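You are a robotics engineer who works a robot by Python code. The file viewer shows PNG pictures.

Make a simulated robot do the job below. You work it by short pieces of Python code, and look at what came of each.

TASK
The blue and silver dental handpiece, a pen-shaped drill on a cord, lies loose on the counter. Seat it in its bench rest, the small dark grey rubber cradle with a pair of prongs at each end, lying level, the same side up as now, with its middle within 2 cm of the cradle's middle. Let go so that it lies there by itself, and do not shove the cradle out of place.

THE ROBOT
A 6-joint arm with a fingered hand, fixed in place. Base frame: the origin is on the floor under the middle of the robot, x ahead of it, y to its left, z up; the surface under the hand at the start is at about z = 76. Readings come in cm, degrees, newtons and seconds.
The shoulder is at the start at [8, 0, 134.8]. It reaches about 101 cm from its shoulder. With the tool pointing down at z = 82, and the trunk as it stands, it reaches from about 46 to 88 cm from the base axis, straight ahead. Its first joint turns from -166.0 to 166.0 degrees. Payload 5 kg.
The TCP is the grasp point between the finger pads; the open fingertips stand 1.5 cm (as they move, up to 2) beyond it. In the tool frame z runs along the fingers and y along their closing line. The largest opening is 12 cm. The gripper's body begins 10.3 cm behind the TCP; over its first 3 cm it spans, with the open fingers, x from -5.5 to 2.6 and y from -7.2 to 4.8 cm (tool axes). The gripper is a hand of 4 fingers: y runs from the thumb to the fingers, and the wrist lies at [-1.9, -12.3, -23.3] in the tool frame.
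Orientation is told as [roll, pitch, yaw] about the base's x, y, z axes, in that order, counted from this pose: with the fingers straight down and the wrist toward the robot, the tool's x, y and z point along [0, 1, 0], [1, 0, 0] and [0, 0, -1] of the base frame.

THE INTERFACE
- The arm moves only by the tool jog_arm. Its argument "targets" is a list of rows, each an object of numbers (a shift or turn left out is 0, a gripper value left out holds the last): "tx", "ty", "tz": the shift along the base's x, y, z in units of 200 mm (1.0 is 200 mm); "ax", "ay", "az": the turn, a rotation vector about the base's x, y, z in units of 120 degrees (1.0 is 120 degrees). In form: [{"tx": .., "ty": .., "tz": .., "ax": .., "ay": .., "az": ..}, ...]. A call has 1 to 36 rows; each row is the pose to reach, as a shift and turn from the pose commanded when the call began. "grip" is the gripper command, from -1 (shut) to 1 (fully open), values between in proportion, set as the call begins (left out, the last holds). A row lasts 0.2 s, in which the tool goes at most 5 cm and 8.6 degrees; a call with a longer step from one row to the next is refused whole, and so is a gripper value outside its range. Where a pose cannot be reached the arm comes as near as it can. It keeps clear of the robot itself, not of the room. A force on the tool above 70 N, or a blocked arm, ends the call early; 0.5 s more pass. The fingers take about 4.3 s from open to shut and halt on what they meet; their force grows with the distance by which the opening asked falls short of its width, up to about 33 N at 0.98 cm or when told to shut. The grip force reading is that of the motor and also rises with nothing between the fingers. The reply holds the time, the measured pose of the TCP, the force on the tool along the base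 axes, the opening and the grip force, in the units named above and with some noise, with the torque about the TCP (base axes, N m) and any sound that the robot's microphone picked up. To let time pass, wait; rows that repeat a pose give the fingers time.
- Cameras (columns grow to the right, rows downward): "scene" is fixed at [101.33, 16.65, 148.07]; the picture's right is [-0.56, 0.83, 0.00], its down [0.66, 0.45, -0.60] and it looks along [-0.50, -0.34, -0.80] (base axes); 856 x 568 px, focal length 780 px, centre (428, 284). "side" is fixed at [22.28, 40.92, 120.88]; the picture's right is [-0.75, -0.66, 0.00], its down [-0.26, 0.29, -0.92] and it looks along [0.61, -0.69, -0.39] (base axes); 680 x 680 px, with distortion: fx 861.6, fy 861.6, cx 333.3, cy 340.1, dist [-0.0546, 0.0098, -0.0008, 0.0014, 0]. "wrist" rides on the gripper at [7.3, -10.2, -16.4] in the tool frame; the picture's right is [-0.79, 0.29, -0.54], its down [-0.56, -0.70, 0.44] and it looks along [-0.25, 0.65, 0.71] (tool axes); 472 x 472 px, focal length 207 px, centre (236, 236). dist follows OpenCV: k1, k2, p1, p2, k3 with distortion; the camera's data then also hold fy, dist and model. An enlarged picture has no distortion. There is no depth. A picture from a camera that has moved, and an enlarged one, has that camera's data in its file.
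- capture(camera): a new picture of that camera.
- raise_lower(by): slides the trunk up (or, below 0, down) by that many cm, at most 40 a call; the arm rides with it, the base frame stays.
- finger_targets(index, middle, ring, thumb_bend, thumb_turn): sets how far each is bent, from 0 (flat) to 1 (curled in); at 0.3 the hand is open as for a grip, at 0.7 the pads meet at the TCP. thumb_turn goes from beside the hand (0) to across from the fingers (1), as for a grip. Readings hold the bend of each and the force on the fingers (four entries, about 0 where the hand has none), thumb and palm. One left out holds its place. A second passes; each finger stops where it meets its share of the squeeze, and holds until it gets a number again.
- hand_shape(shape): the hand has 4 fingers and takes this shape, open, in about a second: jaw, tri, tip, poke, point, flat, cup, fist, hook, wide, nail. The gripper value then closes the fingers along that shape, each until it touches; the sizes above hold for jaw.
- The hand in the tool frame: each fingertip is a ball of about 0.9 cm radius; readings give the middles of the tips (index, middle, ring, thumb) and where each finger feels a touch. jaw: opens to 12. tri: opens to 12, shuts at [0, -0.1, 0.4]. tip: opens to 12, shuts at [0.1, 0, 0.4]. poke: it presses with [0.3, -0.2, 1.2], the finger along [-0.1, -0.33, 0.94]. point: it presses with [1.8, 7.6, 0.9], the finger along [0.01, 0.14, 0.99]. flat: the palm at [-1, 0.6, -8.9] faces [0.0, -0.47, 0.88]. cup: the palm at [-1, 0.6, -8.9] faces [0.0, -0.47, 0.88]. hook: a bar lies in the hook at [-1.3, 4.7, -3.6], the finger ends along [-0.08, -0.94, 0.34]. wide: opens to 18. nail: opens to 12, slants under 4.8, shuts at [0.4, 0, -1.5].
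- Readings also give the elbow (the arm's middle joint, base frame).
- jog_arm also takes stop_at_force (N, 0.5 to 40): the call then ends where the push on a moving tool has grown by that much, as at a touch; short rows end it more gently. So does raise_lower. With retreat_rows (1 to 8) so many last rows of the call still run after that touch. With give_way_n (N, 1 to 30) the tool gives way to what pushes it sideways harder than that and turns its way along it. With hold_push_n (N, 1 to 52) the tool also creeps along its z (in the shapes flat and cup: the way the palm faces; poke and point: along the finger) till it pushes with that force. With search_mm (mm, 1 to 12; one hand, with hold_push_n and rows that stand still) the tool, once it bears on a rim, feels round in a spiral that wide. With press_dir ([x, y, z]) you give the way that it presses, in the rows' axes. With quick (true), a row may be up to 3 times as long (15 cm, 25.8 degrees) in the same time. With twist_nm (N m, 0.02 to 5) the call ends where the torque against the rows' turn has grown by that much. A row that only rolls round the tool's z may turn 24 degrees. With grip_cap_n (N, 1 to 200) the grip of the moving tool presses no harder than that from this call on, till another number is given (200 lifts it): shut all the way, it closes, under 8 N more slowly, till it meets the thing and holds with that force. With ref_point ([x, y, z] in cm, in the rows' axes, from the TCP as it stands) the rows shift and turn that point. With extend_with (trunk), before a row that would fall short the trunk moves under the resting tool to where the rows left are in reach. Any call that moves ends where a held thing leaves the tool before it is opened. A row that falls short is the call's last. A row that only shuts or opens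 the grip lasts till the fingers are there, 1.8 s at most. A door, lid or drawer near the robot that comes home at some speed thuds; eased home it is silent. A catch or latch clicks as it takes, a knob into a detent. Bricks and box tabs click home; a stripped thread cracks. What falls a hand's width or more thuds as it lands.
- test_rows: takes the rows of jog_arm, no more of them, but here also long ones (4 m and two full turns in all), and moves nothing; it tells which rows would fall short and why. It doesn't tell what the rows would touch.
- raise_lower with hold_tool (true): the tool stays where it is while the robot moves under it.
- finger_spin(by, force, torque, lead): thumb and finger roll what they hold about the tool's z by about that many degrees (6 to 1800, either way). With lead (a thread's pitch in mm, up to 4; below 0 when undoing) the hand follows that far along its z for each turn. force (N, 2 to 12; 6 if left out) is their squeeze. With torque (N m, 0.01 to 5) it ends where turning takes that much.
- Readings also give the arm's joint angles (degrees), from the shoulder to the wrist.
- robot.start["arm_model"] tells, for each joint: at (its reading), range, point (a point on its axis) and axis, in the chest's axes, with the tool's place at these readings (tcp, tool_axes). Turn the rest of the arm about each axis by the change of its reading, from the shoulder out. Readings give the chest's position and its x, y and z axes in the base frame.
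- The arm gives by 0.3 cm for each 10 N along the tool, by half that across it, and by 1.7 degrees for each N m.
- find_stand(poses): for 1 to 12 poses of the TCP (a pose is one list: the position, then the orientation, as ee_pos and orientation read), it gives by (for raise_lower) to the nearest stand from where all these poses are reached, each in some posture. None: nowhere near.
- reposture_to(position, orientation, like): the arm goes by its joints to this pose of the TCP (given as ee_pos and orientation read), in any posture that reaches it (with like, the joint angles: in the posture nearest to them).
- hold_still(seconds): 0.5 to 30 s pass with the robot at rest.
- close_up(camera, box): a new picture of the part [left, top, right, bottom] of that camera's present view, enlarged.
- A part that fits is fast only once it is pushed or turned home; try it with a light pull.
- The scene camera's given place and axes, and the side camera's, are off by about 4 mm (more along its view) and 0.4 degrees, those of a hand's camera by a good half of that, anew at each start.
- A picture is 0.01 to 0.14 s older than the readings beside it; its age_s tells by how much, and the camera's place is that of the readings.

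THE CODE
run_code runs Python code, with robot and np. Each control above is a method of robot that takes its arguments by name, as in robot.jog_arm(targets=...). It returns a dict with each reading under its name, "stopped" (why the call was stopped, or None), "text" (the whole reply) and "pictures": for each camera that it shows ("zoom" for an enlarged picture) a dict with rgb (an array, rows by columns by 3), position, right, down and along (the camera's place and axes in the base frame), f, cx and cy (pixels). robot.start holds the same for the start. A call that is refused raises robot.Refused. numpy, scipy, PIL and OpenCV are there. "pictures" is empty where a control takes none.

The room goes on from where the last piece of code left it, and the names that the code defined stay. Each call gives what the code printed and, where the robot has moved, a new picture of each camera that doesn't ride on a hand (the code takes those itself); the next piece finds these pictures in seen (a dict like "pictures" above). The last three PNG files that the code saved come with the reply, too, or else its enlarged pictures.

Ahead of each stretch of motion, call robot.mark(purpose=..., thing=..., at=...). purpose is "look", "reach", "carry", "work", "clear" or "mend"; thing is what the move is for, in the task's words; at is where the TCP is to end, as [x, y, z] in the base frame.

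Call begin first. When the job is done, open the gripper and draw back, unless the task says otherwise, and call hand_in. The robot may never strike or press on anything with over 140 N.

Request:
begin()

```text
The code runs in /workdir/runs/start0.
t: 0.0
ee_pos: [64.26, -31.35, 96.88]
orientation: [-0.1, 0.0, 0.0]
ft_force: [0.4, 0.0, -0.6]
torque: [0.03, 0.01, -0.02]
finger_gap: 11.95
grasp_force: 0.1
shape: jaw
bend: [0.3, 0.3, 0.3, 0.3, 0.97]
finger forces: [0.0, 0.0, 0.0, 0.1, 0.1, 0.0]
fingertips: [[0.73, 6.84, 0.39], [-1.48, 6.86, 0.51], [-3.62, 6.89, -0.02], [0.01, -6.92, 0.17]]
joint angles: [37.1, 33.3, 0.0, 93.5, 21.4, -95.5, -29.0]
elbow: [28.63, -15.33, 102.74]
trunk travel left (down, up): [-62.7, 21.3]
chest position: [-0.0, 0.0, 134.83]
chest axes: [[1.0, 0.0002, -0.0001], [-0.0002, 1.0, 0.0001], [0.0001, -0.0001, 1.0]]
at 0 s; pictures: scene, side
```

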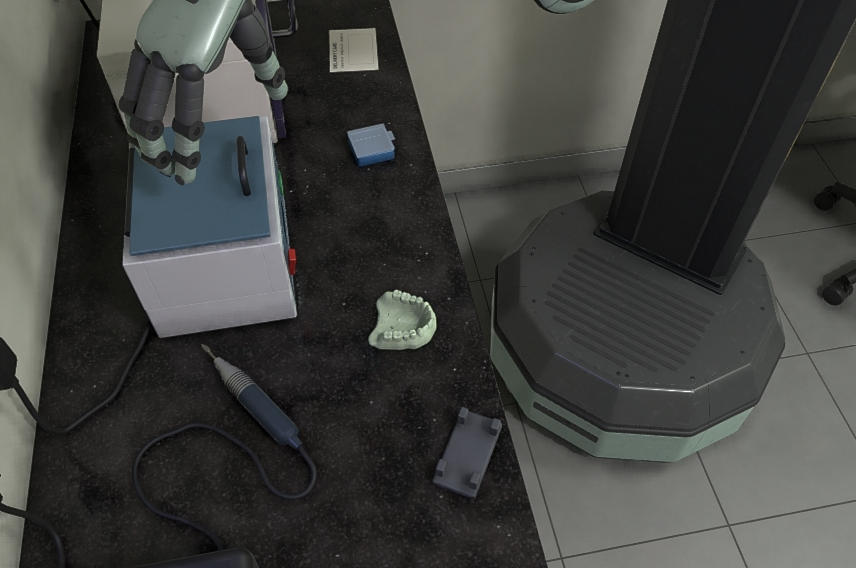

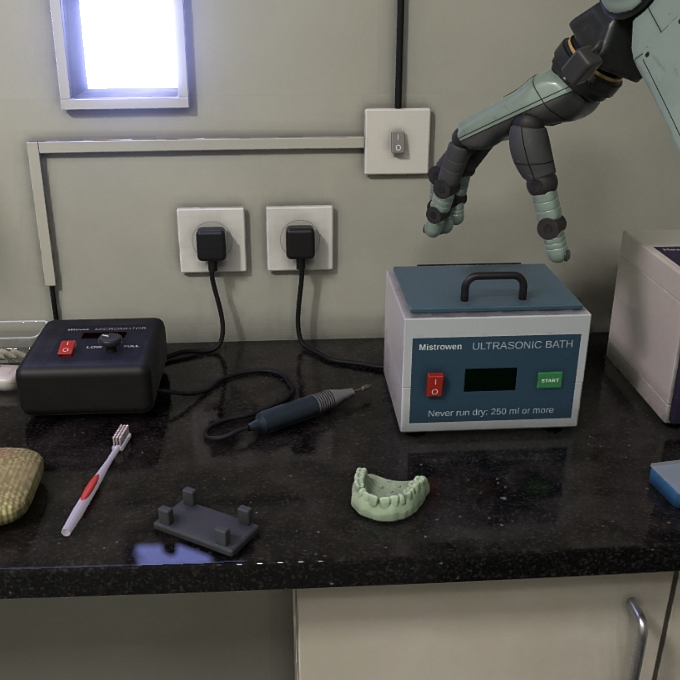

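```python
from PIL import Image
import json
print({k:v for k,v in robot.start.items() if k not in('pictures','text')})
P=robot.start['pictures']
for k,v in P.items(): print(k,{a:b for a,b in v.items() if a!='rgb'})
Z={}
def zoom(name,cam,box):
    r=robot.close_up(camera=cam,box=box); z=r['pictures']['zoom']; Z[name]=z
    Image.fromarray(z['rgb']).save(name+'.png'); print(name,z['rgb'].shape,{a:b for a,b in z.items() if a!='rgb'}); return z
zoom('hp_sc','scene',[185,330,325,470])
zoom('cr_sc','scene',[410,395,525,510])
zoom('hp_sd','side',[235,345,385,465])
```

```text
{'stopped': None, 't': 0.0, 'ee_pos': [64.26, -31.35, 96.88], 'orientation': [-0.1, 0.0, 0.0], 'ft_force': [0.4, 0.0, -0.6], 'torque': [0.03, 0.01, -0.02], 'finger_gap': 11.95, 'grasp_force': 0.1, 'shape': 'jaw', 'bend': [0.3, 0.3, 0.3, 0.3, 0.97], 'finger forces': [0.0, 0.0, 0.0, 0.1, 0.1, 0.0], 'fingertips': [[0.73, 6.84, 0.39], [-1.48, 6.86, 0.51], [-3.62, 6.89, -0.02], [0.01, -6.92, 0.17]], 'joint angles': [37.1, 33.3, 0.0, 93.5, 21.4, -95.5, -29.0], 'elbow': [28.63, -15.33, 102.74], 'trunk travel left (down, up)': [-62.7, 21.3], 'chest position': [-0.0, 0.0, 134.83], 'chest axes': [[1.0, 0.0002, -0.0001], [-0.0002, 1.0, 0.0001], [0.0001, -0.0001, 1.0]], 'arm_model': {'at': [37.1, 33.33, 0.0, 93.53, 21.37, -95.47, -29.04], 'range': [[-164.0, 164.0], [-66.0, 124.0], [0.0, 0.0], [2.0, 147.0], [-164.0, 164.0], [-115.0, 115.0], [-172.0, 172.0]], 'point': [[7.99, 0.02, 10.51], [7.99, 0.02, 0.01], [13.34, -4.03, -10.2], [28.41, -15.43, -31.88], [37.21, -22.08, -28.45], [51.95, -33.24, -14.58], [56.16, -33.24, -20.17]], 'axis': [[0.0001, -0.0001, -1.0], [-0.6032, -0.7976, 0.0], [0.0, 0.0, 0.0], [-0.6032, -0.7976, 0.0], [0.6381, -0.4826, 0.6], [-0.3874, -0.8746, -0.2915], [0.6016, -0.0002, -0.7988]], 'slides':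 [False, False, False, False, False, False, False], 'tcp': [64.24, -31.3, -37.89], 'tool_axes': [[-0.0005, 1.0, -0.0006], [1.0, 0.0005, -0.0003], [-0.0003, -0.0006, -1.0]]}}
scene {'position': array([101.33,  16.65, 148.07]), 'right': array([-0.5627,  0.8267,  0.    ]), 'down': array([ 0.6582,  0.448 , -0.605 ]), 'along': array([-0.5001, -0.3404, -0.7963]), 'f': 780.3, 'cx': 428.0, 'cy': 284.0, 'age_s': 0.106}
wrist {'position': array([ 53.94, -24.1 , 113.21]), 'right': array([ 0.2884, -0.7893,  0.542 ]), 'down': array([-0.6997, -0.5601, -0.4434]), 'along': array([ 0.6536, -0.2513, -0.714 ]), 'f': 206.9, 'cx': 236.0, 'cy': 236.0, 'age_s': 0.105}
side {'position': array([ 22.28,  40.92, 120.88]), 'right': array([-0.7499, -0.6616,  0.    ]), 'down': array([-0.2593,  0.2939, -0.92  ]), 'along': array([ 0.6086, -0.6899, -0.392 ]), 'f': 861.6, 'cx': 333.3, 'cy': 340.1, 'fy': 861.6, 'dist': array([-0.0546,  0.0098, -0.0008,  0.0014,  0.    ]), 'model': 'radial', 'age_s': 0.113}
hp_sc (568, 856, 3) {'position': array([101.33,  16.65, 148.07]), 'right': array([-0.5627,  0.8267,  0.    ]), 'down': array([ 0.6582,  0.448 , -0.605 ]), 'along': array([-0.5001, -0.3404, -0.7963]), 'f': 3165.7, 'cx': 1129.9, 'cy': -186.6, 'age_s': 0.106}
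cr_sc (568, 856, 3) {'position': array([101.33,  16.65, 148.07]), 'right': array([-0.5627,  0.8267,  0.    ]), 'down': array([ 0.6582,  0.448 , -0.605 ]), 'along': array([-0.5001, -0.3404, -0.7963]), 'f': 3853.9, 'cx': 232.9, 'cy': -548.2, 'age_s': 0.106}
hp_sd (680, 680, 3) {'position': array([ 22.28,  40.92, 120.88]), 'right': array([-0.7499, -0.6616,  0.    ]), 'down': array([-0.2593,  0.2939, -0.92  ]), 'along': array([ 0.6086, -0.6899, -0.392 ]), 'f': 3898.9, 'cx': 445.8, 'cy': 45.4, 'age_s': 0.113}
at 0 s; pictures: hp_sc.png, cr_sc.png, hp_sd.png
```

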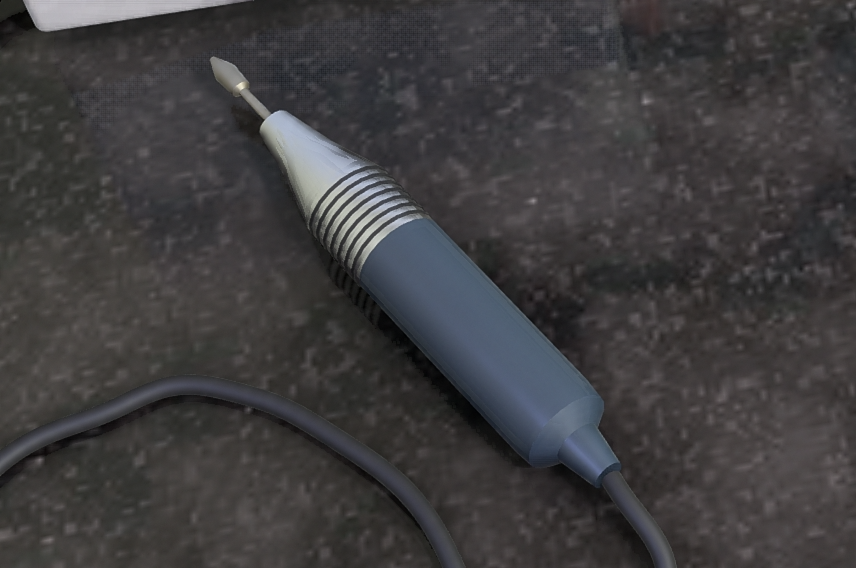

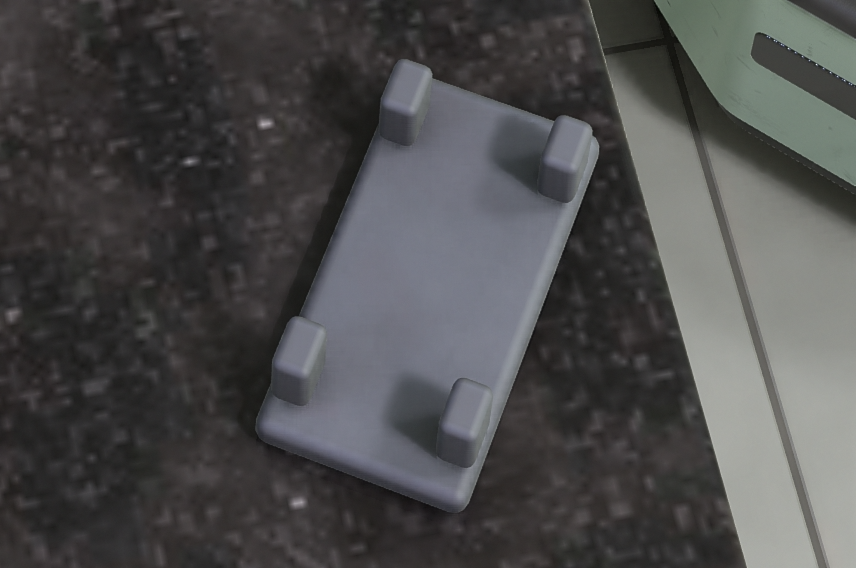

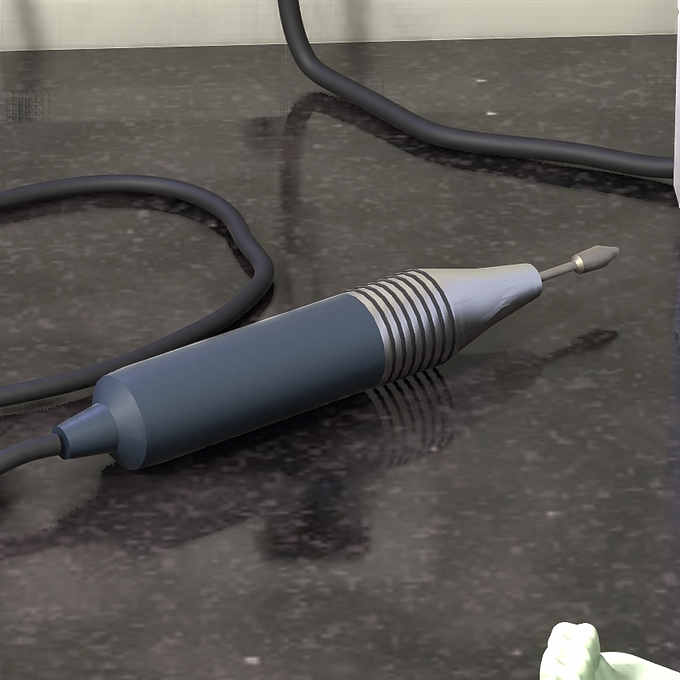

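```python
zoom('cr_sd','side',[145,460,270,585])
zoom('cord_sd','side',[0,270,400,600])
Image.fromarray(P['wrist']['rgb']).resize((944,944),Image.LANCZOS).save('w0.png')
```

```text
cr_sd (680, 680, 3) {'position': array([ 22.28,  40.92, 120.88]), 'right': array([-0.7499, -0.6616,  0.    ]), 'down': array([-0.2593,  0.2939, -0.92  ]), 'along': array([ 0.6086, -0.6899, -0.392 ]), 'f': 4618.1, 'cx': 1019.0, 'cy': -643.9, 'age_s': 0.113}
cord_sd (680, 680, 3) {'position': array([ 22.28,  40.92, 120.88]), 'right': array([-0.7499, -0.6616,  0.    ]), 'down': array([-0.2593,  0.2939, -0.92  ]), 'along': array([ 0.6086, -0.6899, -0.392 ]), 'f': 1445.1, 'cx': 567.6, 'cy': 177.8, 'age_s': 0.113}
at 0 s; pictures: cr_sd.png, cord_sd.png, w0.png
```

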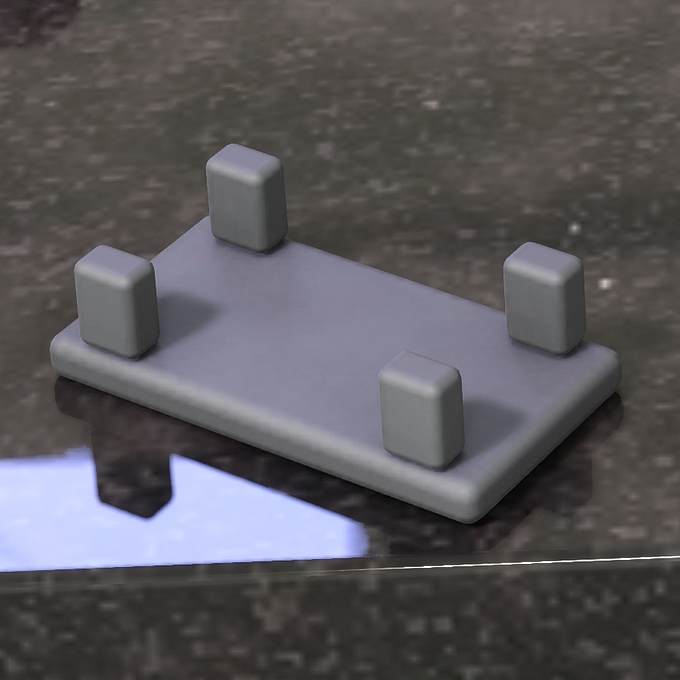

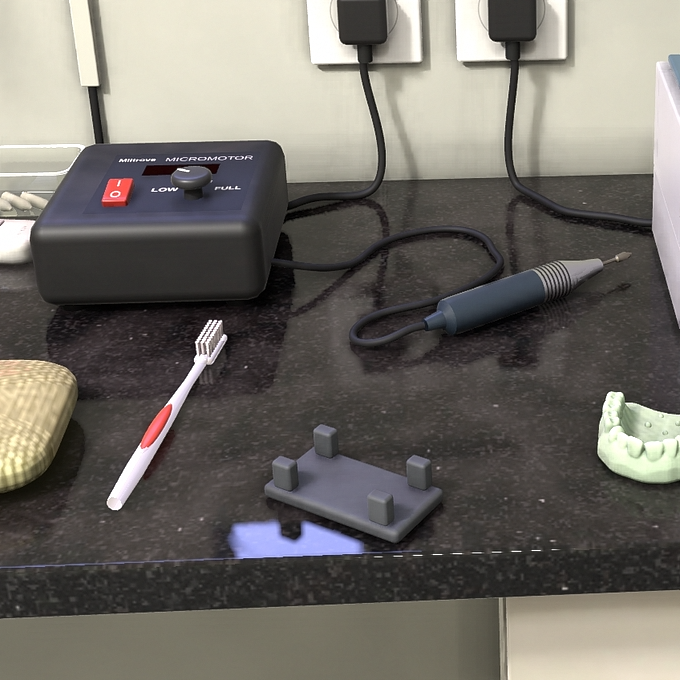

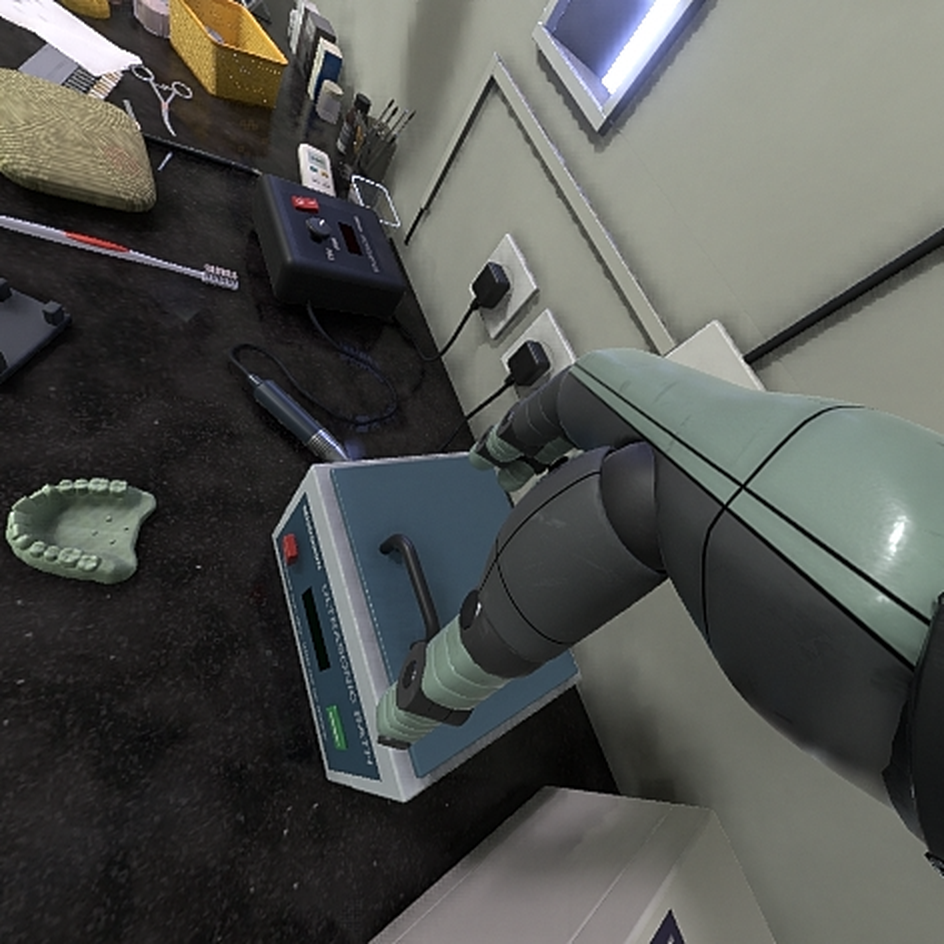

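```python
import cv2
def ray(c,u,v):
    if 'dist' in c and c.get('dist') is not None:
        K=np.array([[c['f'],0,c['cx']],[0,c.get('fy',c['f']),c['cy']],[0,0,1]])
        x,y=cv2.undistortPoints(np.array([[[u,v]]],float),K,np.array(c['dist']))[0,0]
    else: x,y=(u-c['cx'])/c['f'],(v-c['cy'])/c['f']
    d=np.array(c['along'])+x*np.array(c['right'])+y*np.array(c['down'])
    return np.array(c['position'],float),d/np.linalg.norm(d)
def tri(*rs):
    A=np.zeros((3,3));b=np.zeros(3)
    for o,d in rs:
        M=np.eye(3)-np.outer(d,d);A+=M;b+=M@o
    p=np.linalg.solve(A,b)
    return p,[float(np.linalg.norm(np.cross(p-o,d))) for o,d in rs]
def onz(c,u,v,z):
    o,d=ray(c,u,v);return o+d*(z-o[2])/d[2]
def proj(c,p):
    q=np.array(p)-np.array(c['position']);z=q@np.array(c['along'])
    x=q@np.array(c['right'])/z;y=q@np.array(c['down'])/z
    if c.get('dist') is not None:
        k1,k2,p1,p2,k3=c['dist'];r2=x*x+y*y;s=1+k1*r2+k2*r2*r2+k3*r2**3
        x,y=x*s+2*p1*x*y+p2*(r2+2*x*x),y*s+p1*(r2+2*y*y)+2*p2*x*y
    return np.array([c['cx']+c['f']*x,c['cy']+c['f']*y]).T
np.set_printoptions(precision=2,suppress=True)
pr={}
for n,a,b in [('A',(407,84),(543,258)),('B',(567,142),(420,369)),('C',(299,344),(243,160)),('D',(465,408),(115,263))]:
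    p,e=tri(ray(Z['cr_sc'],*a),ray(Z['cr_sd'],*b));pr[n]=p;print(n,p,e)
cc=np.mean(list(pr.values()),0);ax=(pr['C']+pr['D']-pr['A']-pr['B'])/2;print('centre',cc,'axis',ax,np.linalg.norm(ax),np.degrees(np.arctan2(ax[1],ax[0])))
w=(pr['B']+pr['D']-pr['A']-pr['C'])/2;print(w,np.linalg.norm(w),np.degrees(np.arctan2(w[1],w[0])))
hp={}
for n,a,b in [('tip',(212,58),(619,249)),('collar',(241,88),(579,263)),('nose',(274,122),(535,278)),('blue0',(394,246),(366,340)),('blue1',(565,428),(122,421)),('end',(611,476),(61,442))]:
    p,e=tri(ray(Z['hp_sc'],*a),ray(Z['hp_sd'],*b));hp[n]=p;print(n,p,e)
a=hp['end']-hp['tip'];print(a,np.linalg.norm(a),np.degrees(np.arctan2(a[1],a[0])))
for n,a,b in [('bath front top L',(279,240),(409,317)),('bath front bot L',(297,317),(402,431)),('bath back top L',(123,264),(385,271)),('lid FL',(270,233),(410,310)),('lid BL',(131,251),(393,266))]:
    print(n,*tri(ray(P['scene'],*a),ray(P['side'],*b)))
for uv in [(300,445),(312,465),(310,490),(285,497),(265,480),(250,452),(200,425),(150,445),(136,475),(150,505),(200,528),(220,548)]: print(uv,onz(P['scene'],*uv,76.3))
print('edge',onz(P['scene'],390,0,76),onz(P['scene'],548,568,76),'teeth',onz(P['scene'],403,320,77.5))
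print('brush',onz(P['side'],66,533,76.5),onz(P['side'],124,434,76.5))
print('box',onz(P['side'],25,415,76),onz(P['side'],152,413,76))
```

```text
A [69.12 -0.93 78.74] [0.20515040438559995, 0.20515040438560558]
B [68.38  2.37 78.7 ] [0.1863619569796377, 0.18636195697964272]
C [74.96  0.37 78.7 ] [0.21217280265403524, 0.21217280265402966]
D [74.23  3.65 78.65] [0.1762255031267824, 0.17622550312677135]
centre [71.67  1.36 78.7 ] axis [ 5.84  1.29 -0.04] 5.984246814378867 12.445809431508128
[-0.74  3.29 -0.04] 3.374380902511867 102.59589689295036
tip [ 77.57 -28.67  77.63] [0.24313852341266376, 0.2431385234126578]
collar [ 77.82 -27.38  77.63] [0.24235200728927375, 0.24235200728926704]
nose [ 78.09 -25.96  77.63] [0.22026544908017054, 0.2202654490801564]
blue0 [ 79.08 -20.88  77.57] [0.27114172799651065, 0.2711417279965044]
blue1 [ 80.49 -14.03  77.61] [0.23932575262274203, 0.2393257526227544]
end [ 80.81 -12.34  77.6 ] [0.18970282127384516, 0.1897028212738608]
[ 3.23 16.33 -0.03] 16.64279394807286 78.80070977482436
bath front top L [ 68.68 -23.1   89.93] [0.1700107197980555, 0.17001071979806065]
bath front bot L [ 68.87 -22.87  77.21] [0.16086551717926084, 0.16086551717925238]
bath back top L [ 79.45 -33.18  89.92] [0.36840680497943956, 0.3684068049794554]
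lid FL [ 68.97 -23.82  90.52] [0.3447560034712149, 0.3447560034712306]
lid BL [ 78.25 -33.03  90.79] [0.33831725307039884, 0.33831725307039556]
(300, 445) [ 80.14 -13.24  76.3 ]
(312, 465) [ 81.12 -10.89  76.3 ]
(310, 490) [83.22 -9.41 76.3 ]
(285, 497) [ 85.11 -10.94  76.3 ]
(265, 480) [ 84.89 -13.67  76.3 ]
(250, 452) [ 83.51 -16.85  76.3 ]
(200, 425) [ 84.15 -23.05  76.3 ]
(150, 445) [ 88.57 -25.62  76.3 ]
(136, 475) [ 91.57 -24.4   76.3 ]
(150, 505) [ 92.93 -21.03  76.3 ]
(200, 528) [ 91.87 -15.53  76.3 ]
(220, 548) [ 92.19 -12.69  76.3 ]
edge [ 12.23 -51.37  76.  ] [76.72 13.09 76.  ] teeth [ 62.65 -12.99  77.5 ]
brush [80.34 10.14 76.5 ] [91.02 -3.76 76.5 ]
box [103.6    0.56  76.  ] [93.39 -9.21 76.  ]
at 0 s; pictures: none, as the robot has not moved
```

```python
from scipy.spatial.transform import Rotation as Rot
R0=np.array([[0,1,0],[1,0,0],[0,0,-1]],float).T
def toolR(o): return Rot.from_euler('xyz',o,degrees=True).as_matrix()@R0
def tips(r): return np.array(r['ee_pos'])+np.array(r['fingertips'])@toolR(r['orientation']).T
def linedist(r,p,a):
    o,d=r;n=np.cross(d,a);n/=np.linalg.norm(n);return (o-p)@n
ah=(hp['end']-hp['tip']);ah/=np.linalg.norm(ah)
print([linedist(ray(Z['hp_sc'],*uv),hp['tip'],ah) for uv in [(430,217),(361,279),(600,397),(529,463)]])
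print([linedist(ray(Z['hp_sd'],*uv),hp['tip'],ah) for uv in [(345,293),(380,387),(108,373),(138,470)]])
def mark_img(z,pts,name,rad=None):
    im=z['rgb'].copy()
    for p in pts:
        u=proj(z,p);d=(np.array(p)-z['position'])@z['along']
        cv2.circle(im,(int(round(u[0])),int(round(u[1]))),int(round(z['f']*rad/d)) if rad else 3,(255,0,0),1,cv2.LINE_AA)
        cv2.circle(im,(int(round(u[0])),int(round(u[1]))),1,(255,255,0),-1)
    Image.fromarray(im).save(name)
T=tips(robot.start);print(T)
z=zoom('f_sc','scene',[115,60,305,200]);mark_img(z,T,'f_sc.png',0.9)
z=zoom('f_sd','side',[410,140,590,300]);mark_img(z,T,'f_sd.png',0.9)
z=zoom('f_w','wrist',[0,110,190,300]);mark_img(z,list(hp.values())+list(pr.values()),'f_w.png')
```

```text
[np.float64(-1.2531051098045463), np.float64(1.0154436661651751), np.float64(-1.1644943893224549), np.float64(1.117205951752146)]
[np.float64(1.087679693703898), np.float64(-1.3238233868473177), np.float64(1.0997784789926226), np.float64(-1.2411922509826314)]
[[ 71.1  -30.62  96.49]
 [ 71.12 -32.83  96.37]
 [ 71.15 -34.97  96.91]
 [ 57.34 -31.34  96.71]]
f_sc (568, 856, 3) {'position': array([101.33,  16.65, 148.07]), 'right': array([-0.56,  0.83,  0.  ]), 'down': array([ 0.66,  0.45, -0.6 ]), 'along': array([-0.5 , -0.34, -0.8 ]), 'f': 3165.7, 'cx': 1312.5, 'cy': 908.8, 'age_s': 0.106}
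f_sd (680, 680, 3) {'position': array([ 22.28,  40.92, 120.88]), 'right': array([-0.75, -0.66,  0.  ]), 'down': array([-0.26,  0.29, -0.92]), 'along': array([ 0.61, -0.69, -0.39]), 'f': 3229.0, 'cx': -287.7, 'cy': 792.3, 'age_s': 0.113}
f_w (472, 472, 3) {'position': array([ 53.94, -24.1 , 113.21]), 'right': array([ 0.29, -0.79,  0.54]), 'down': array([-0.7 , -0.56, -0.44]), 'along': array([ 0.65, -0.25, -0.71]), 'f': 514.0, 'cx': 586.3, 'cy': 313.0, 'age_s': 0.105}
at 0 s; pictures: f_sc.png, f_sd.png, f_w.png
```

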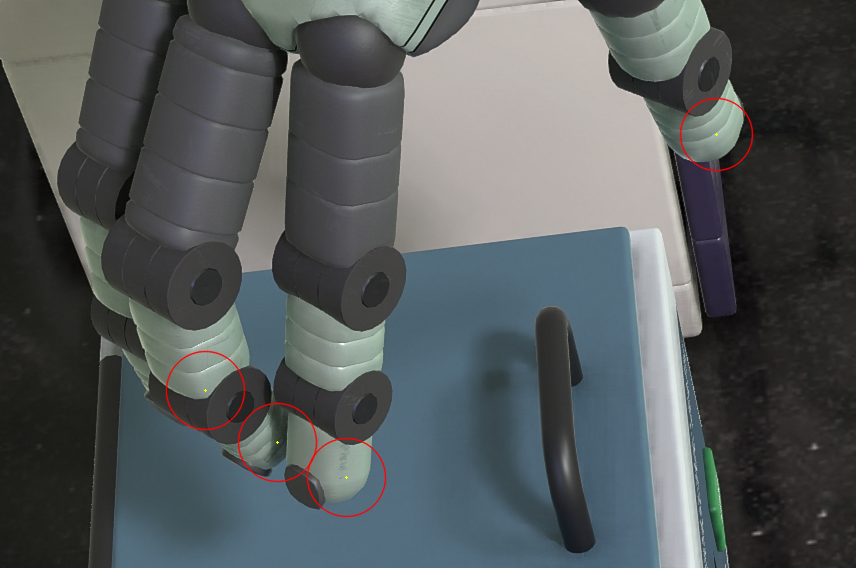

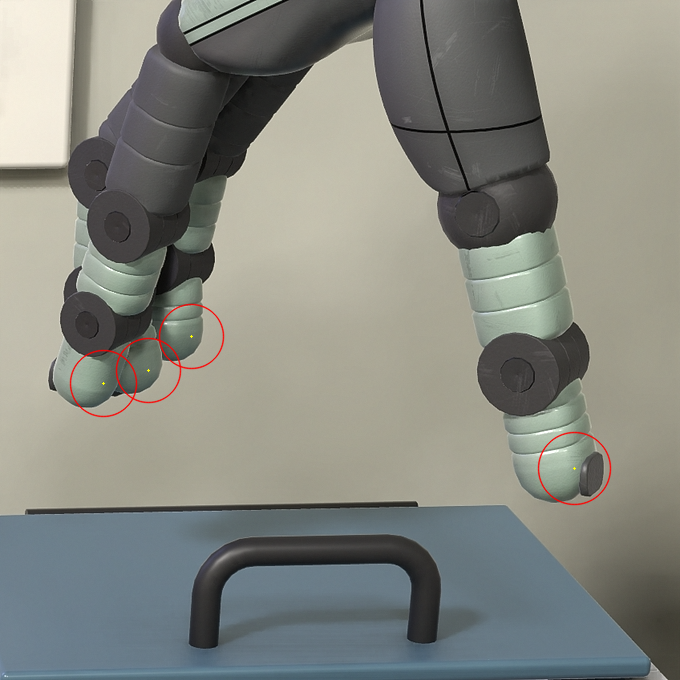

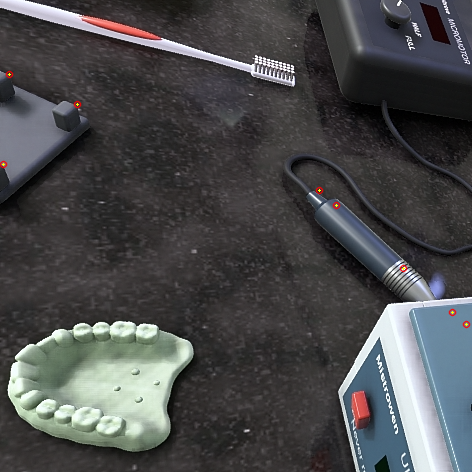

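```python
z=zoom('w_hp','wrist',[105,160,185,240])
z=zoom('w_cr','wrist',[0,120,80,200])
z=zoom('w_b','wrist',[120,215,250,345])
print('handle',tri(ray(P['scene'],242,160),ray(P['side'],493,274)))
print(robot.find_stand(poses=[[78.8,-19.6,78,0,0,-11.2],[78.8,-19.6,86,0,0,-11.2],[71.3,1.4,85,0,0,-77.5],[71.3,1.4,78.7,0,0,-77.5]])['text'])
def row(dp,rv=(0,0,0)): return dict(tx=dp[0]/20,ty=dp[1]/20,tz=dp[2]/20,ax=rv[0]/120,ay=rv[1]/120,az=rv[2]/120)
p0=np.array(robot.start['ee_pos'])
print(robot.test_rows(targets=[row(np.array(p[:3])-p0,(0,0,p[3])) for p in [[76,-20,96,-8],[78.8,-19.6,86,-11.2],[78.8,-19.6,78,-11.2],[78.8,-19.6,84,-11.2],[75,-9,85,-45],[71.3,1.4,84,-77.5],[71.3,1.4,78.7,-77.5],[71.3,1.4,92,-77.5]]])['text'])
```

```text
w_hp (472, 472, 3) {'position': array([ 53.94, -24.1 , 113.21]), 'right': array([ 0.29, -0.79,  0.54]), 'down': array([-0.7 , -0.56, -0.44]), 'along': array([ 0.65, -0.25, -0.71]), 'f': 1220.7, 'cx': 772.9, 'cy': 448.4, 'age_s': 0.105}
w_cr (472, 472, 3) {'position': array([ 53.94, -24.1 , 113.21]), 'right': array([ 0.29, -0.79,  0.54]), 'down': array([-0.7 , -0.56, -0.44]), 'along': array([ 0.65, -0.25, -0.71]), 'f': 1220.7, 'cx': 1392.4, 'cy': 684.4, 'age_s': 0.105}
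w_b (472, 472, 3) {'position': array([ 53.94, -24.1 , 113.21]), 'right': array([ 0.29, -0.79,  0.54]), 'down': array([-0.7 , -0.56, -0.44]), 'along': array([ 0.65, -0.25, -0.71]), 'f': 751.2, 'cx': 421.2, 'cy': 76.2, 'age_s': 0.105}
handle (array([ 64.45, -31.06,  93.19]), [0.0011965646854387576, 0.0011965646854539512])
by: -10.0
every row is in reach
fingertips at the last pose, as now bent (base frame): [[73.5, -5.0, 91.6], [71.4, -5.6, 91.5], [69.3, -6.1, 92.0], [69.8, 8.2, 91.8]]
at 0 s; pictures: scene, side, w_hp.png, w_cr.png, w_b.png
```

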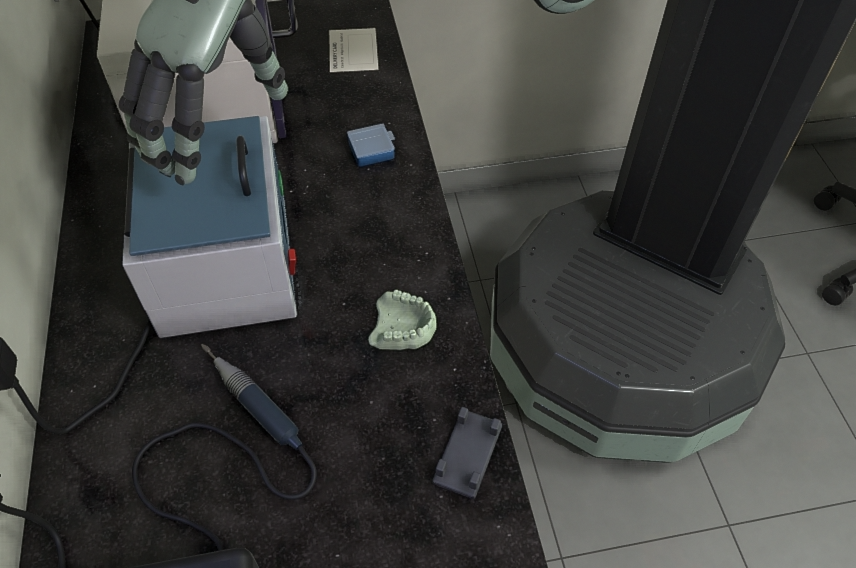

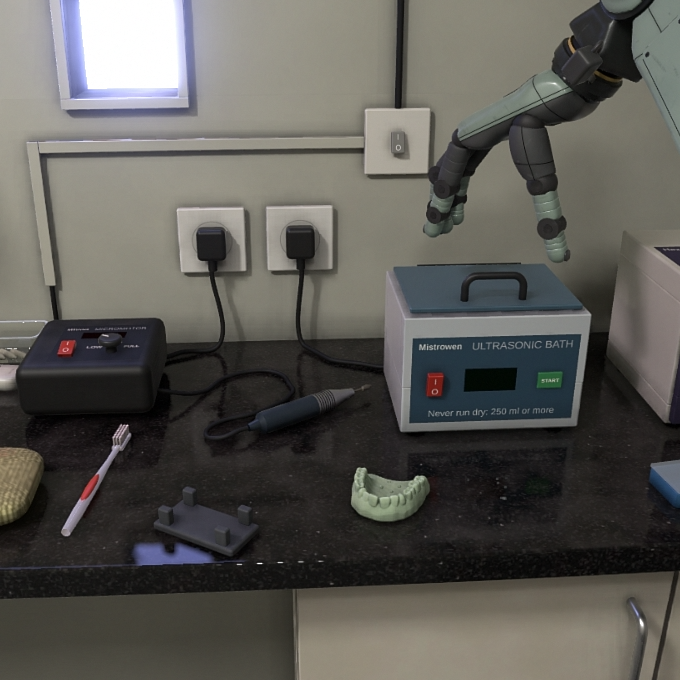

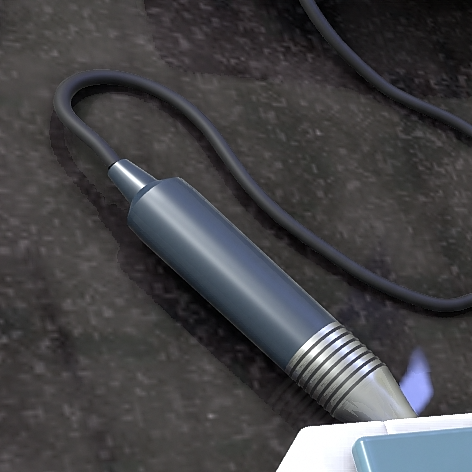

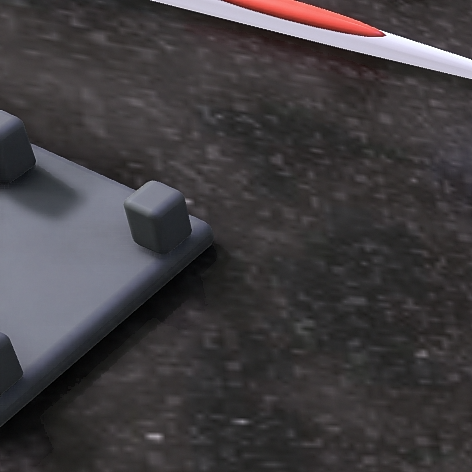

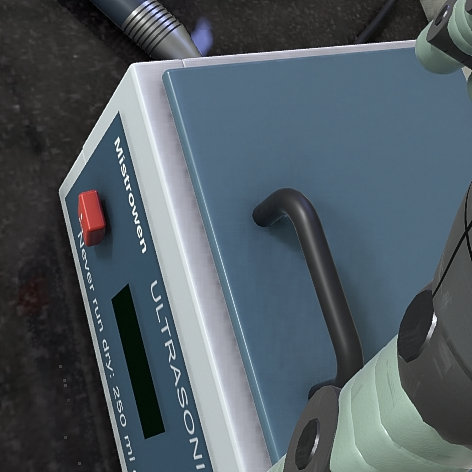

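```python
from scipy.optimize import least_squares
M=robot.start['arm_model'];ch=np.array(robot.start['chest position'])
def fk(q):
    R=np.eye(3);t=np.zeros(3);pts=[]
    for i in range(7):
        p=np.array(M['point'][i]);a=np.array(M['axis'][i]);pts.append(R@p+t+ch)
        Ri=Rot.from_rotvec(a*np.radians(q[i]-M['at'][i])).as_matrix()
        t=t+R@(p-Ri@p);R=R@Ri
    return R@np.array(M['tcp'])+t+ch,R@np.array(M['tool_axes']).T,np.array(pts)
def ik(p,o,q0):
    f=lambda q:np.r_[fk(q)[0]-p,30*Rot.from_matrix(fk(q)[1]@toolR(o).T).as_rotvec(),q[2]]
    s=least_squares(f,q0);return s.x,s.cost
q=np.array(M['at'])
for p in [[76,-20,96,-8],[78.8,-19.6,86,-11.2],[78.8,-19.6,78,-11.2],[75,-9,85,-45],[71.3,1.4,84,-77.5],[71.3,1.4,78.7,-77.5],[71.3,1.4,92,-77.5]]:
    q,c=ik(np.array(p[:3]),[0,0,p[3]],q);print(p,q,round(c,4),fk(q)[2][[3,5,6]].round(1).tolist())
```

```text
[76, -20, 96, -8] [ 20.    37.83  -0.    83.27   7.22 -84.75 -10.3 ] 0.0 [[34.3, -9.6, 105.1], [63.6, -20.2, 119.3], [67.7, -20.8, 113.7]]
[78.8, -19.6, 86, -11.2] [ 18.15  36.89  -0.    67.49   4.52 -67.66  -7.27] 0.0 [[34.2, -8.6, 104.6], [66.4, -19.1, 109.3], [70.5, -19.9, 103.7]]
[78.8, -19.6, 78, -11.2] [ 18.15  36.55  -0.    54.68   5.13 -54.55  -8.53] 0.0 [[34.0, -8.5, 104.4], [66.4, -19.1, 101.3], [70.5, -19.9, 95.7]]
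[75, -9, 85, -45] [  1.7   29.58   0.    78.64 -24.74 -80.43  41.35] 0.0 [[31.4, -0.7, 101.3], [64.9, -1.7, 108.3], [67.9, -4.7, 102.7]]
[71.3, 1.4, 84, -77.5] [ -12.45   34.36   -0.     68.66  -37.71 -100.34   82.04] 0.0 [[33.5, 5.7, 103.4], [66.7, 13.0, 107.3], [67.6, 8.9, 101.7]]
[71.3, 1.4, 78.7, -77.5] [-12.45  33.99   0.    60.41 -37.07 -93.49  87.31] 0.0 [[33.4, 5.6, 103.2], [66.7, 13.0, 102.0], [67.6, 8.9, 96.4]]
[71.3, 1.4, 92, -77.5] [ -12.45   37.08   -0.     77.47  -39.63 -109.36   74.59] 0.0 [[35.0, 6.0, 104.7], [66.7, 13.0, 115.3], [67.6, 8.9, 109.7]]
at 0 s; pictures: none, as the robot has not moved
```

```python
def bez(C,n,ease=True):
    C=np.array(C,float);from math import comb
    k=len(C)-1;t=np.linspace(0,1,400)[:,None]
    B=sum(comb(k,i)*t**i*(1-t)**(k-i)*C[i] for i in range(k+1))
    s=np.r_[0,np.cumsum(np.linalg.norm(np.diff(B[:,:3],axis=0),axis=1))];s/=s[-1]
    u=np.arange(1,n+1)/n
    if ease:u=u*u*(3-2*u)
    return np.array([np.interp(u,s,B[:,j]) for j in range(C.shape[1])]).T
cmd=np.array([64.25,-31.32,96.9,0.0])
def go(path,**kw):
    global cmd
    r=robot.jog_arm(targets=[row(p[:3]-cmd[:3],(0,0,p[3]-cmd[3])) for p in np.array(path,float)],**kw)
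    cmd=np.array(path[-1],float)
    print(r['text']);return r
robot.mark(purpose='reach',thing='dental handpiece',at=[78.8,-19.6,78.0])
r=robot.hand_shape(shape='tri');print(r['text'])
r1=go(bez([cmd,[73,-24,98.5,-6],[78.8,-19.6,96,-11.2],[78.8,-19.6,83,-11.2]],16),grip=-0.3)
W1=robot.capture(camera='wrist')['pictures']['wrist']
Image.fromarray(W1['rgb']).resize((944,944),Image.LANCZOS).save('w1.png')
```

```text
t: 0.9
ee_pos: [64.24, -31.37, 96.88]
orientation: [-0.1, 0.0, 0.0]
ft_force: [0.7, 0.5, 0.3]
torque: [-0.04, -0.03, 0.03]
finger_gap: 11.83
grasp_force: 0.1
shape: tri
bend: [0.31, 0.3, 0.94, 0.3, 0.97]
finger forces: [0.0, 0.0, 0.0, 0.1, 0.0, 0.2]
fingertips: [[1.14, 6.81, 0.39], [-1.13, 6.89, 0.56], [-3.29, -0.76, -6.33], [0.04, -7.03, 0.22]]
joint angles: [37.1, 33.3, 0.0, 93.6, 21.4, -95.5, -29.0]
elbow: [28.63, -15.33, 102.74]
trunk travel left (down, up): [-62.7, 21.3]
chest position: [-0.0, 0.0, 134.83]
chest axes: [[1.0, -0.0001, 0.0], [0.0001, 1.0, 0.0001], [0.0, -0.0001, 1.0]]
t: 4.5
ee_pos: [78.77, -19.68, 82.85]
orientation: [0.2, 0.2, -11.0]
ft_force: [0.0, 0.6, 1.2]
torque: [0.01, -0.01, -0.01]
finger_gap: 4.28
grasp_force: 0.1
shape: tri
bend: [0.56, 0.56, 0.95, 0.55, 1.0]
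finger forces: [0.0, 0.0, 0.1, 0.0, 0.1, 0.1]
fingertips: [[1.22, 2.94, 0.44], [-1.31, 3.04, 0.43], [-3.28, -0.95, -6.47], [-0.09, -3.08, 0.33]]
joint angles: [18.3, 36.4, 0.0, 63.2, 5.1, -63.0, -8.1]
elbow: [33.91, -8.6, 104.46]
joints allow a turn about the tool's z of: [70.0, -50.0]
trunk travel left (down, up): [-62.7, 21.3]
chest position: [0.01, 0.01, 134.83]
chest axes: [[1.0, 0.0, -0.0001], [0.0, 1.0, 0.0001], [0.0001, -0.0001, 1.0]]
at 4 s; pictures: scene, side, w1.png
```

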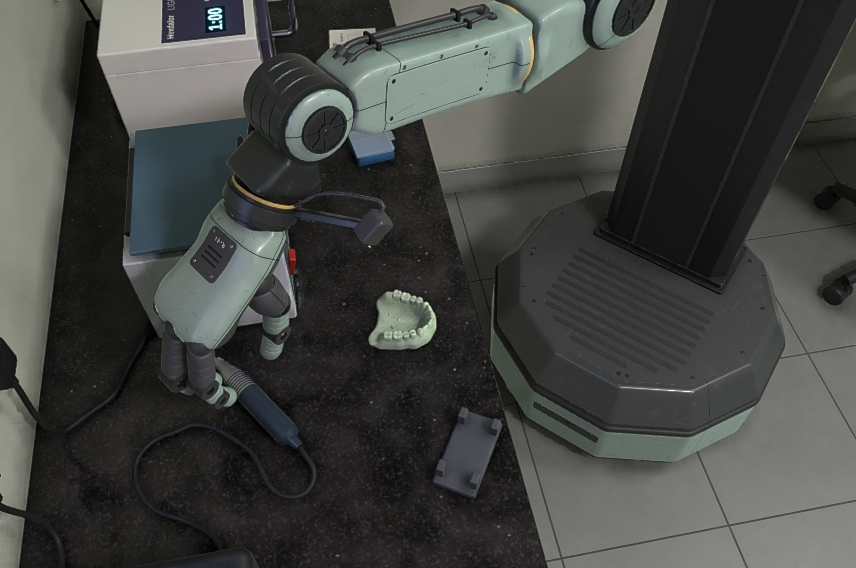

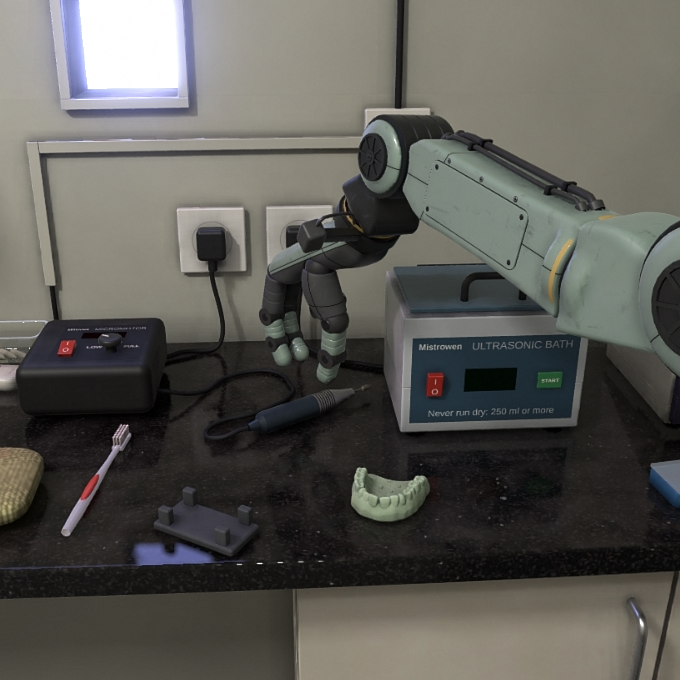

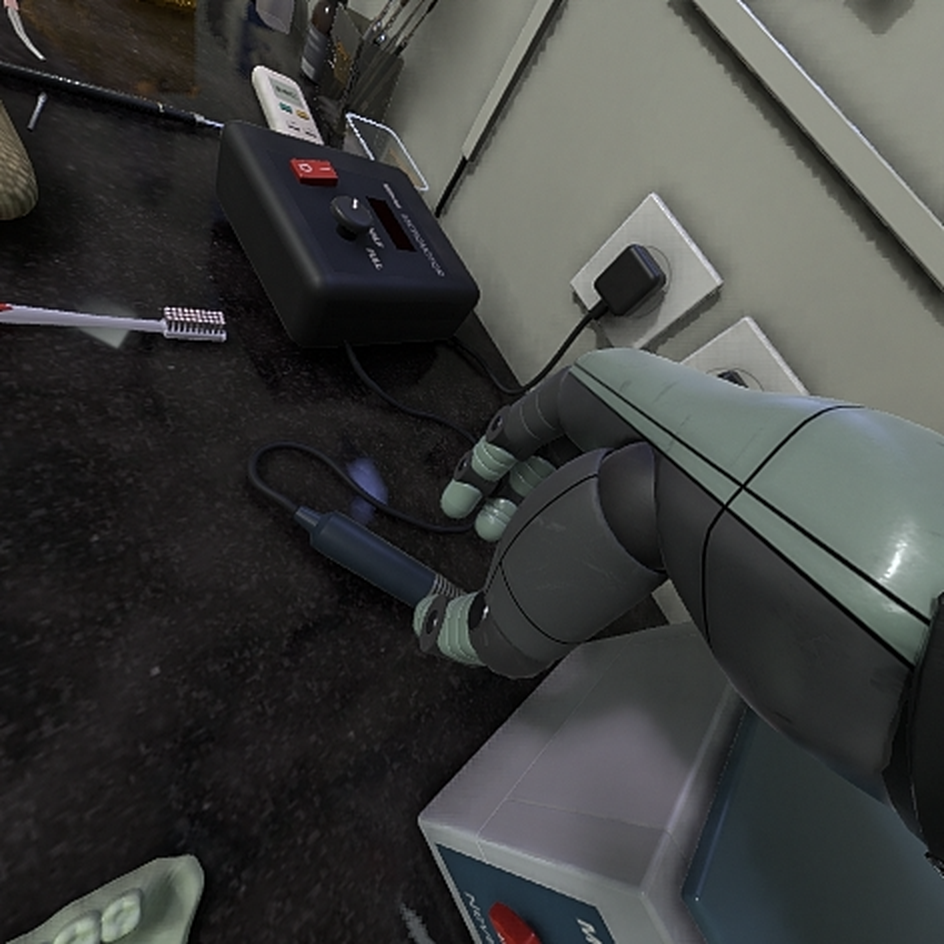

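```python
T1=tips(r1);print(T1)
z=zoom('g_sc','scene',[150,315,320,455]);mark_img(z,T1[[0,1,3]],'g_sc.png',0.8)
z=zoom('g_sd','side',[240,310,380,450]);mark_img(z,T1[[0,1,3]],'g_sd.png',0.8)
z=zoom('g_w','wrist',[135,205,275,345]);mark_img(z,T1[[0,1,3]],'g_w.png',0.8)
print(robot.capture(camera='wrist')['text'])
```

```text
[[ 81.89 -19.04  82.4 ]
 [ 81.5  -21.54  82.4 ]
 [ 77.23 -22.74  89.31]
 [ 75.73 -19.18  82.53]]
g_sc (568, 856, 3) {'position': array([101.33,  16.65, 148.07]), 'right': array([-0.56,  0.83,  0.  ]), 'down': array([ 0.66,  0.45, -0.6 ]), 'along': array([-0.5 , -0.34, -0.8 ]), 'f': 3165.7, 'cx': 1211.0, 'cy': -125.8, 'age_s': 0.13}
g_sd (680, 680, 3) {'position': array([ 22.28,  40.92, 120.88]), 'right': array([-0.75, -0.66,  0.  ]), 'down': array([-0.26,  0.29, -0.92]), 'along': array([ 0.61, -0.69, -0.39]), 'f': 4177.8, 'cx': 453.4, 'cy': 145.8, 'age_s': 0.104}
g_w (472, 472, 3) {'position': array([ 70.04, -10.68,  99.21]), 'right': array([ 0.13, -0.83,  0.54]), 'down': array([-0.79, -0.41, -0.45]), 'along': array([ 0.59, -0.37, -0.71]), 'f': 697.5, 'cx': 340.5, 'cy': 104.5, 'age_s': 0.096}
taken
at 4 s; pictures: g_sc.png, g_sd.png, g_w.png
```

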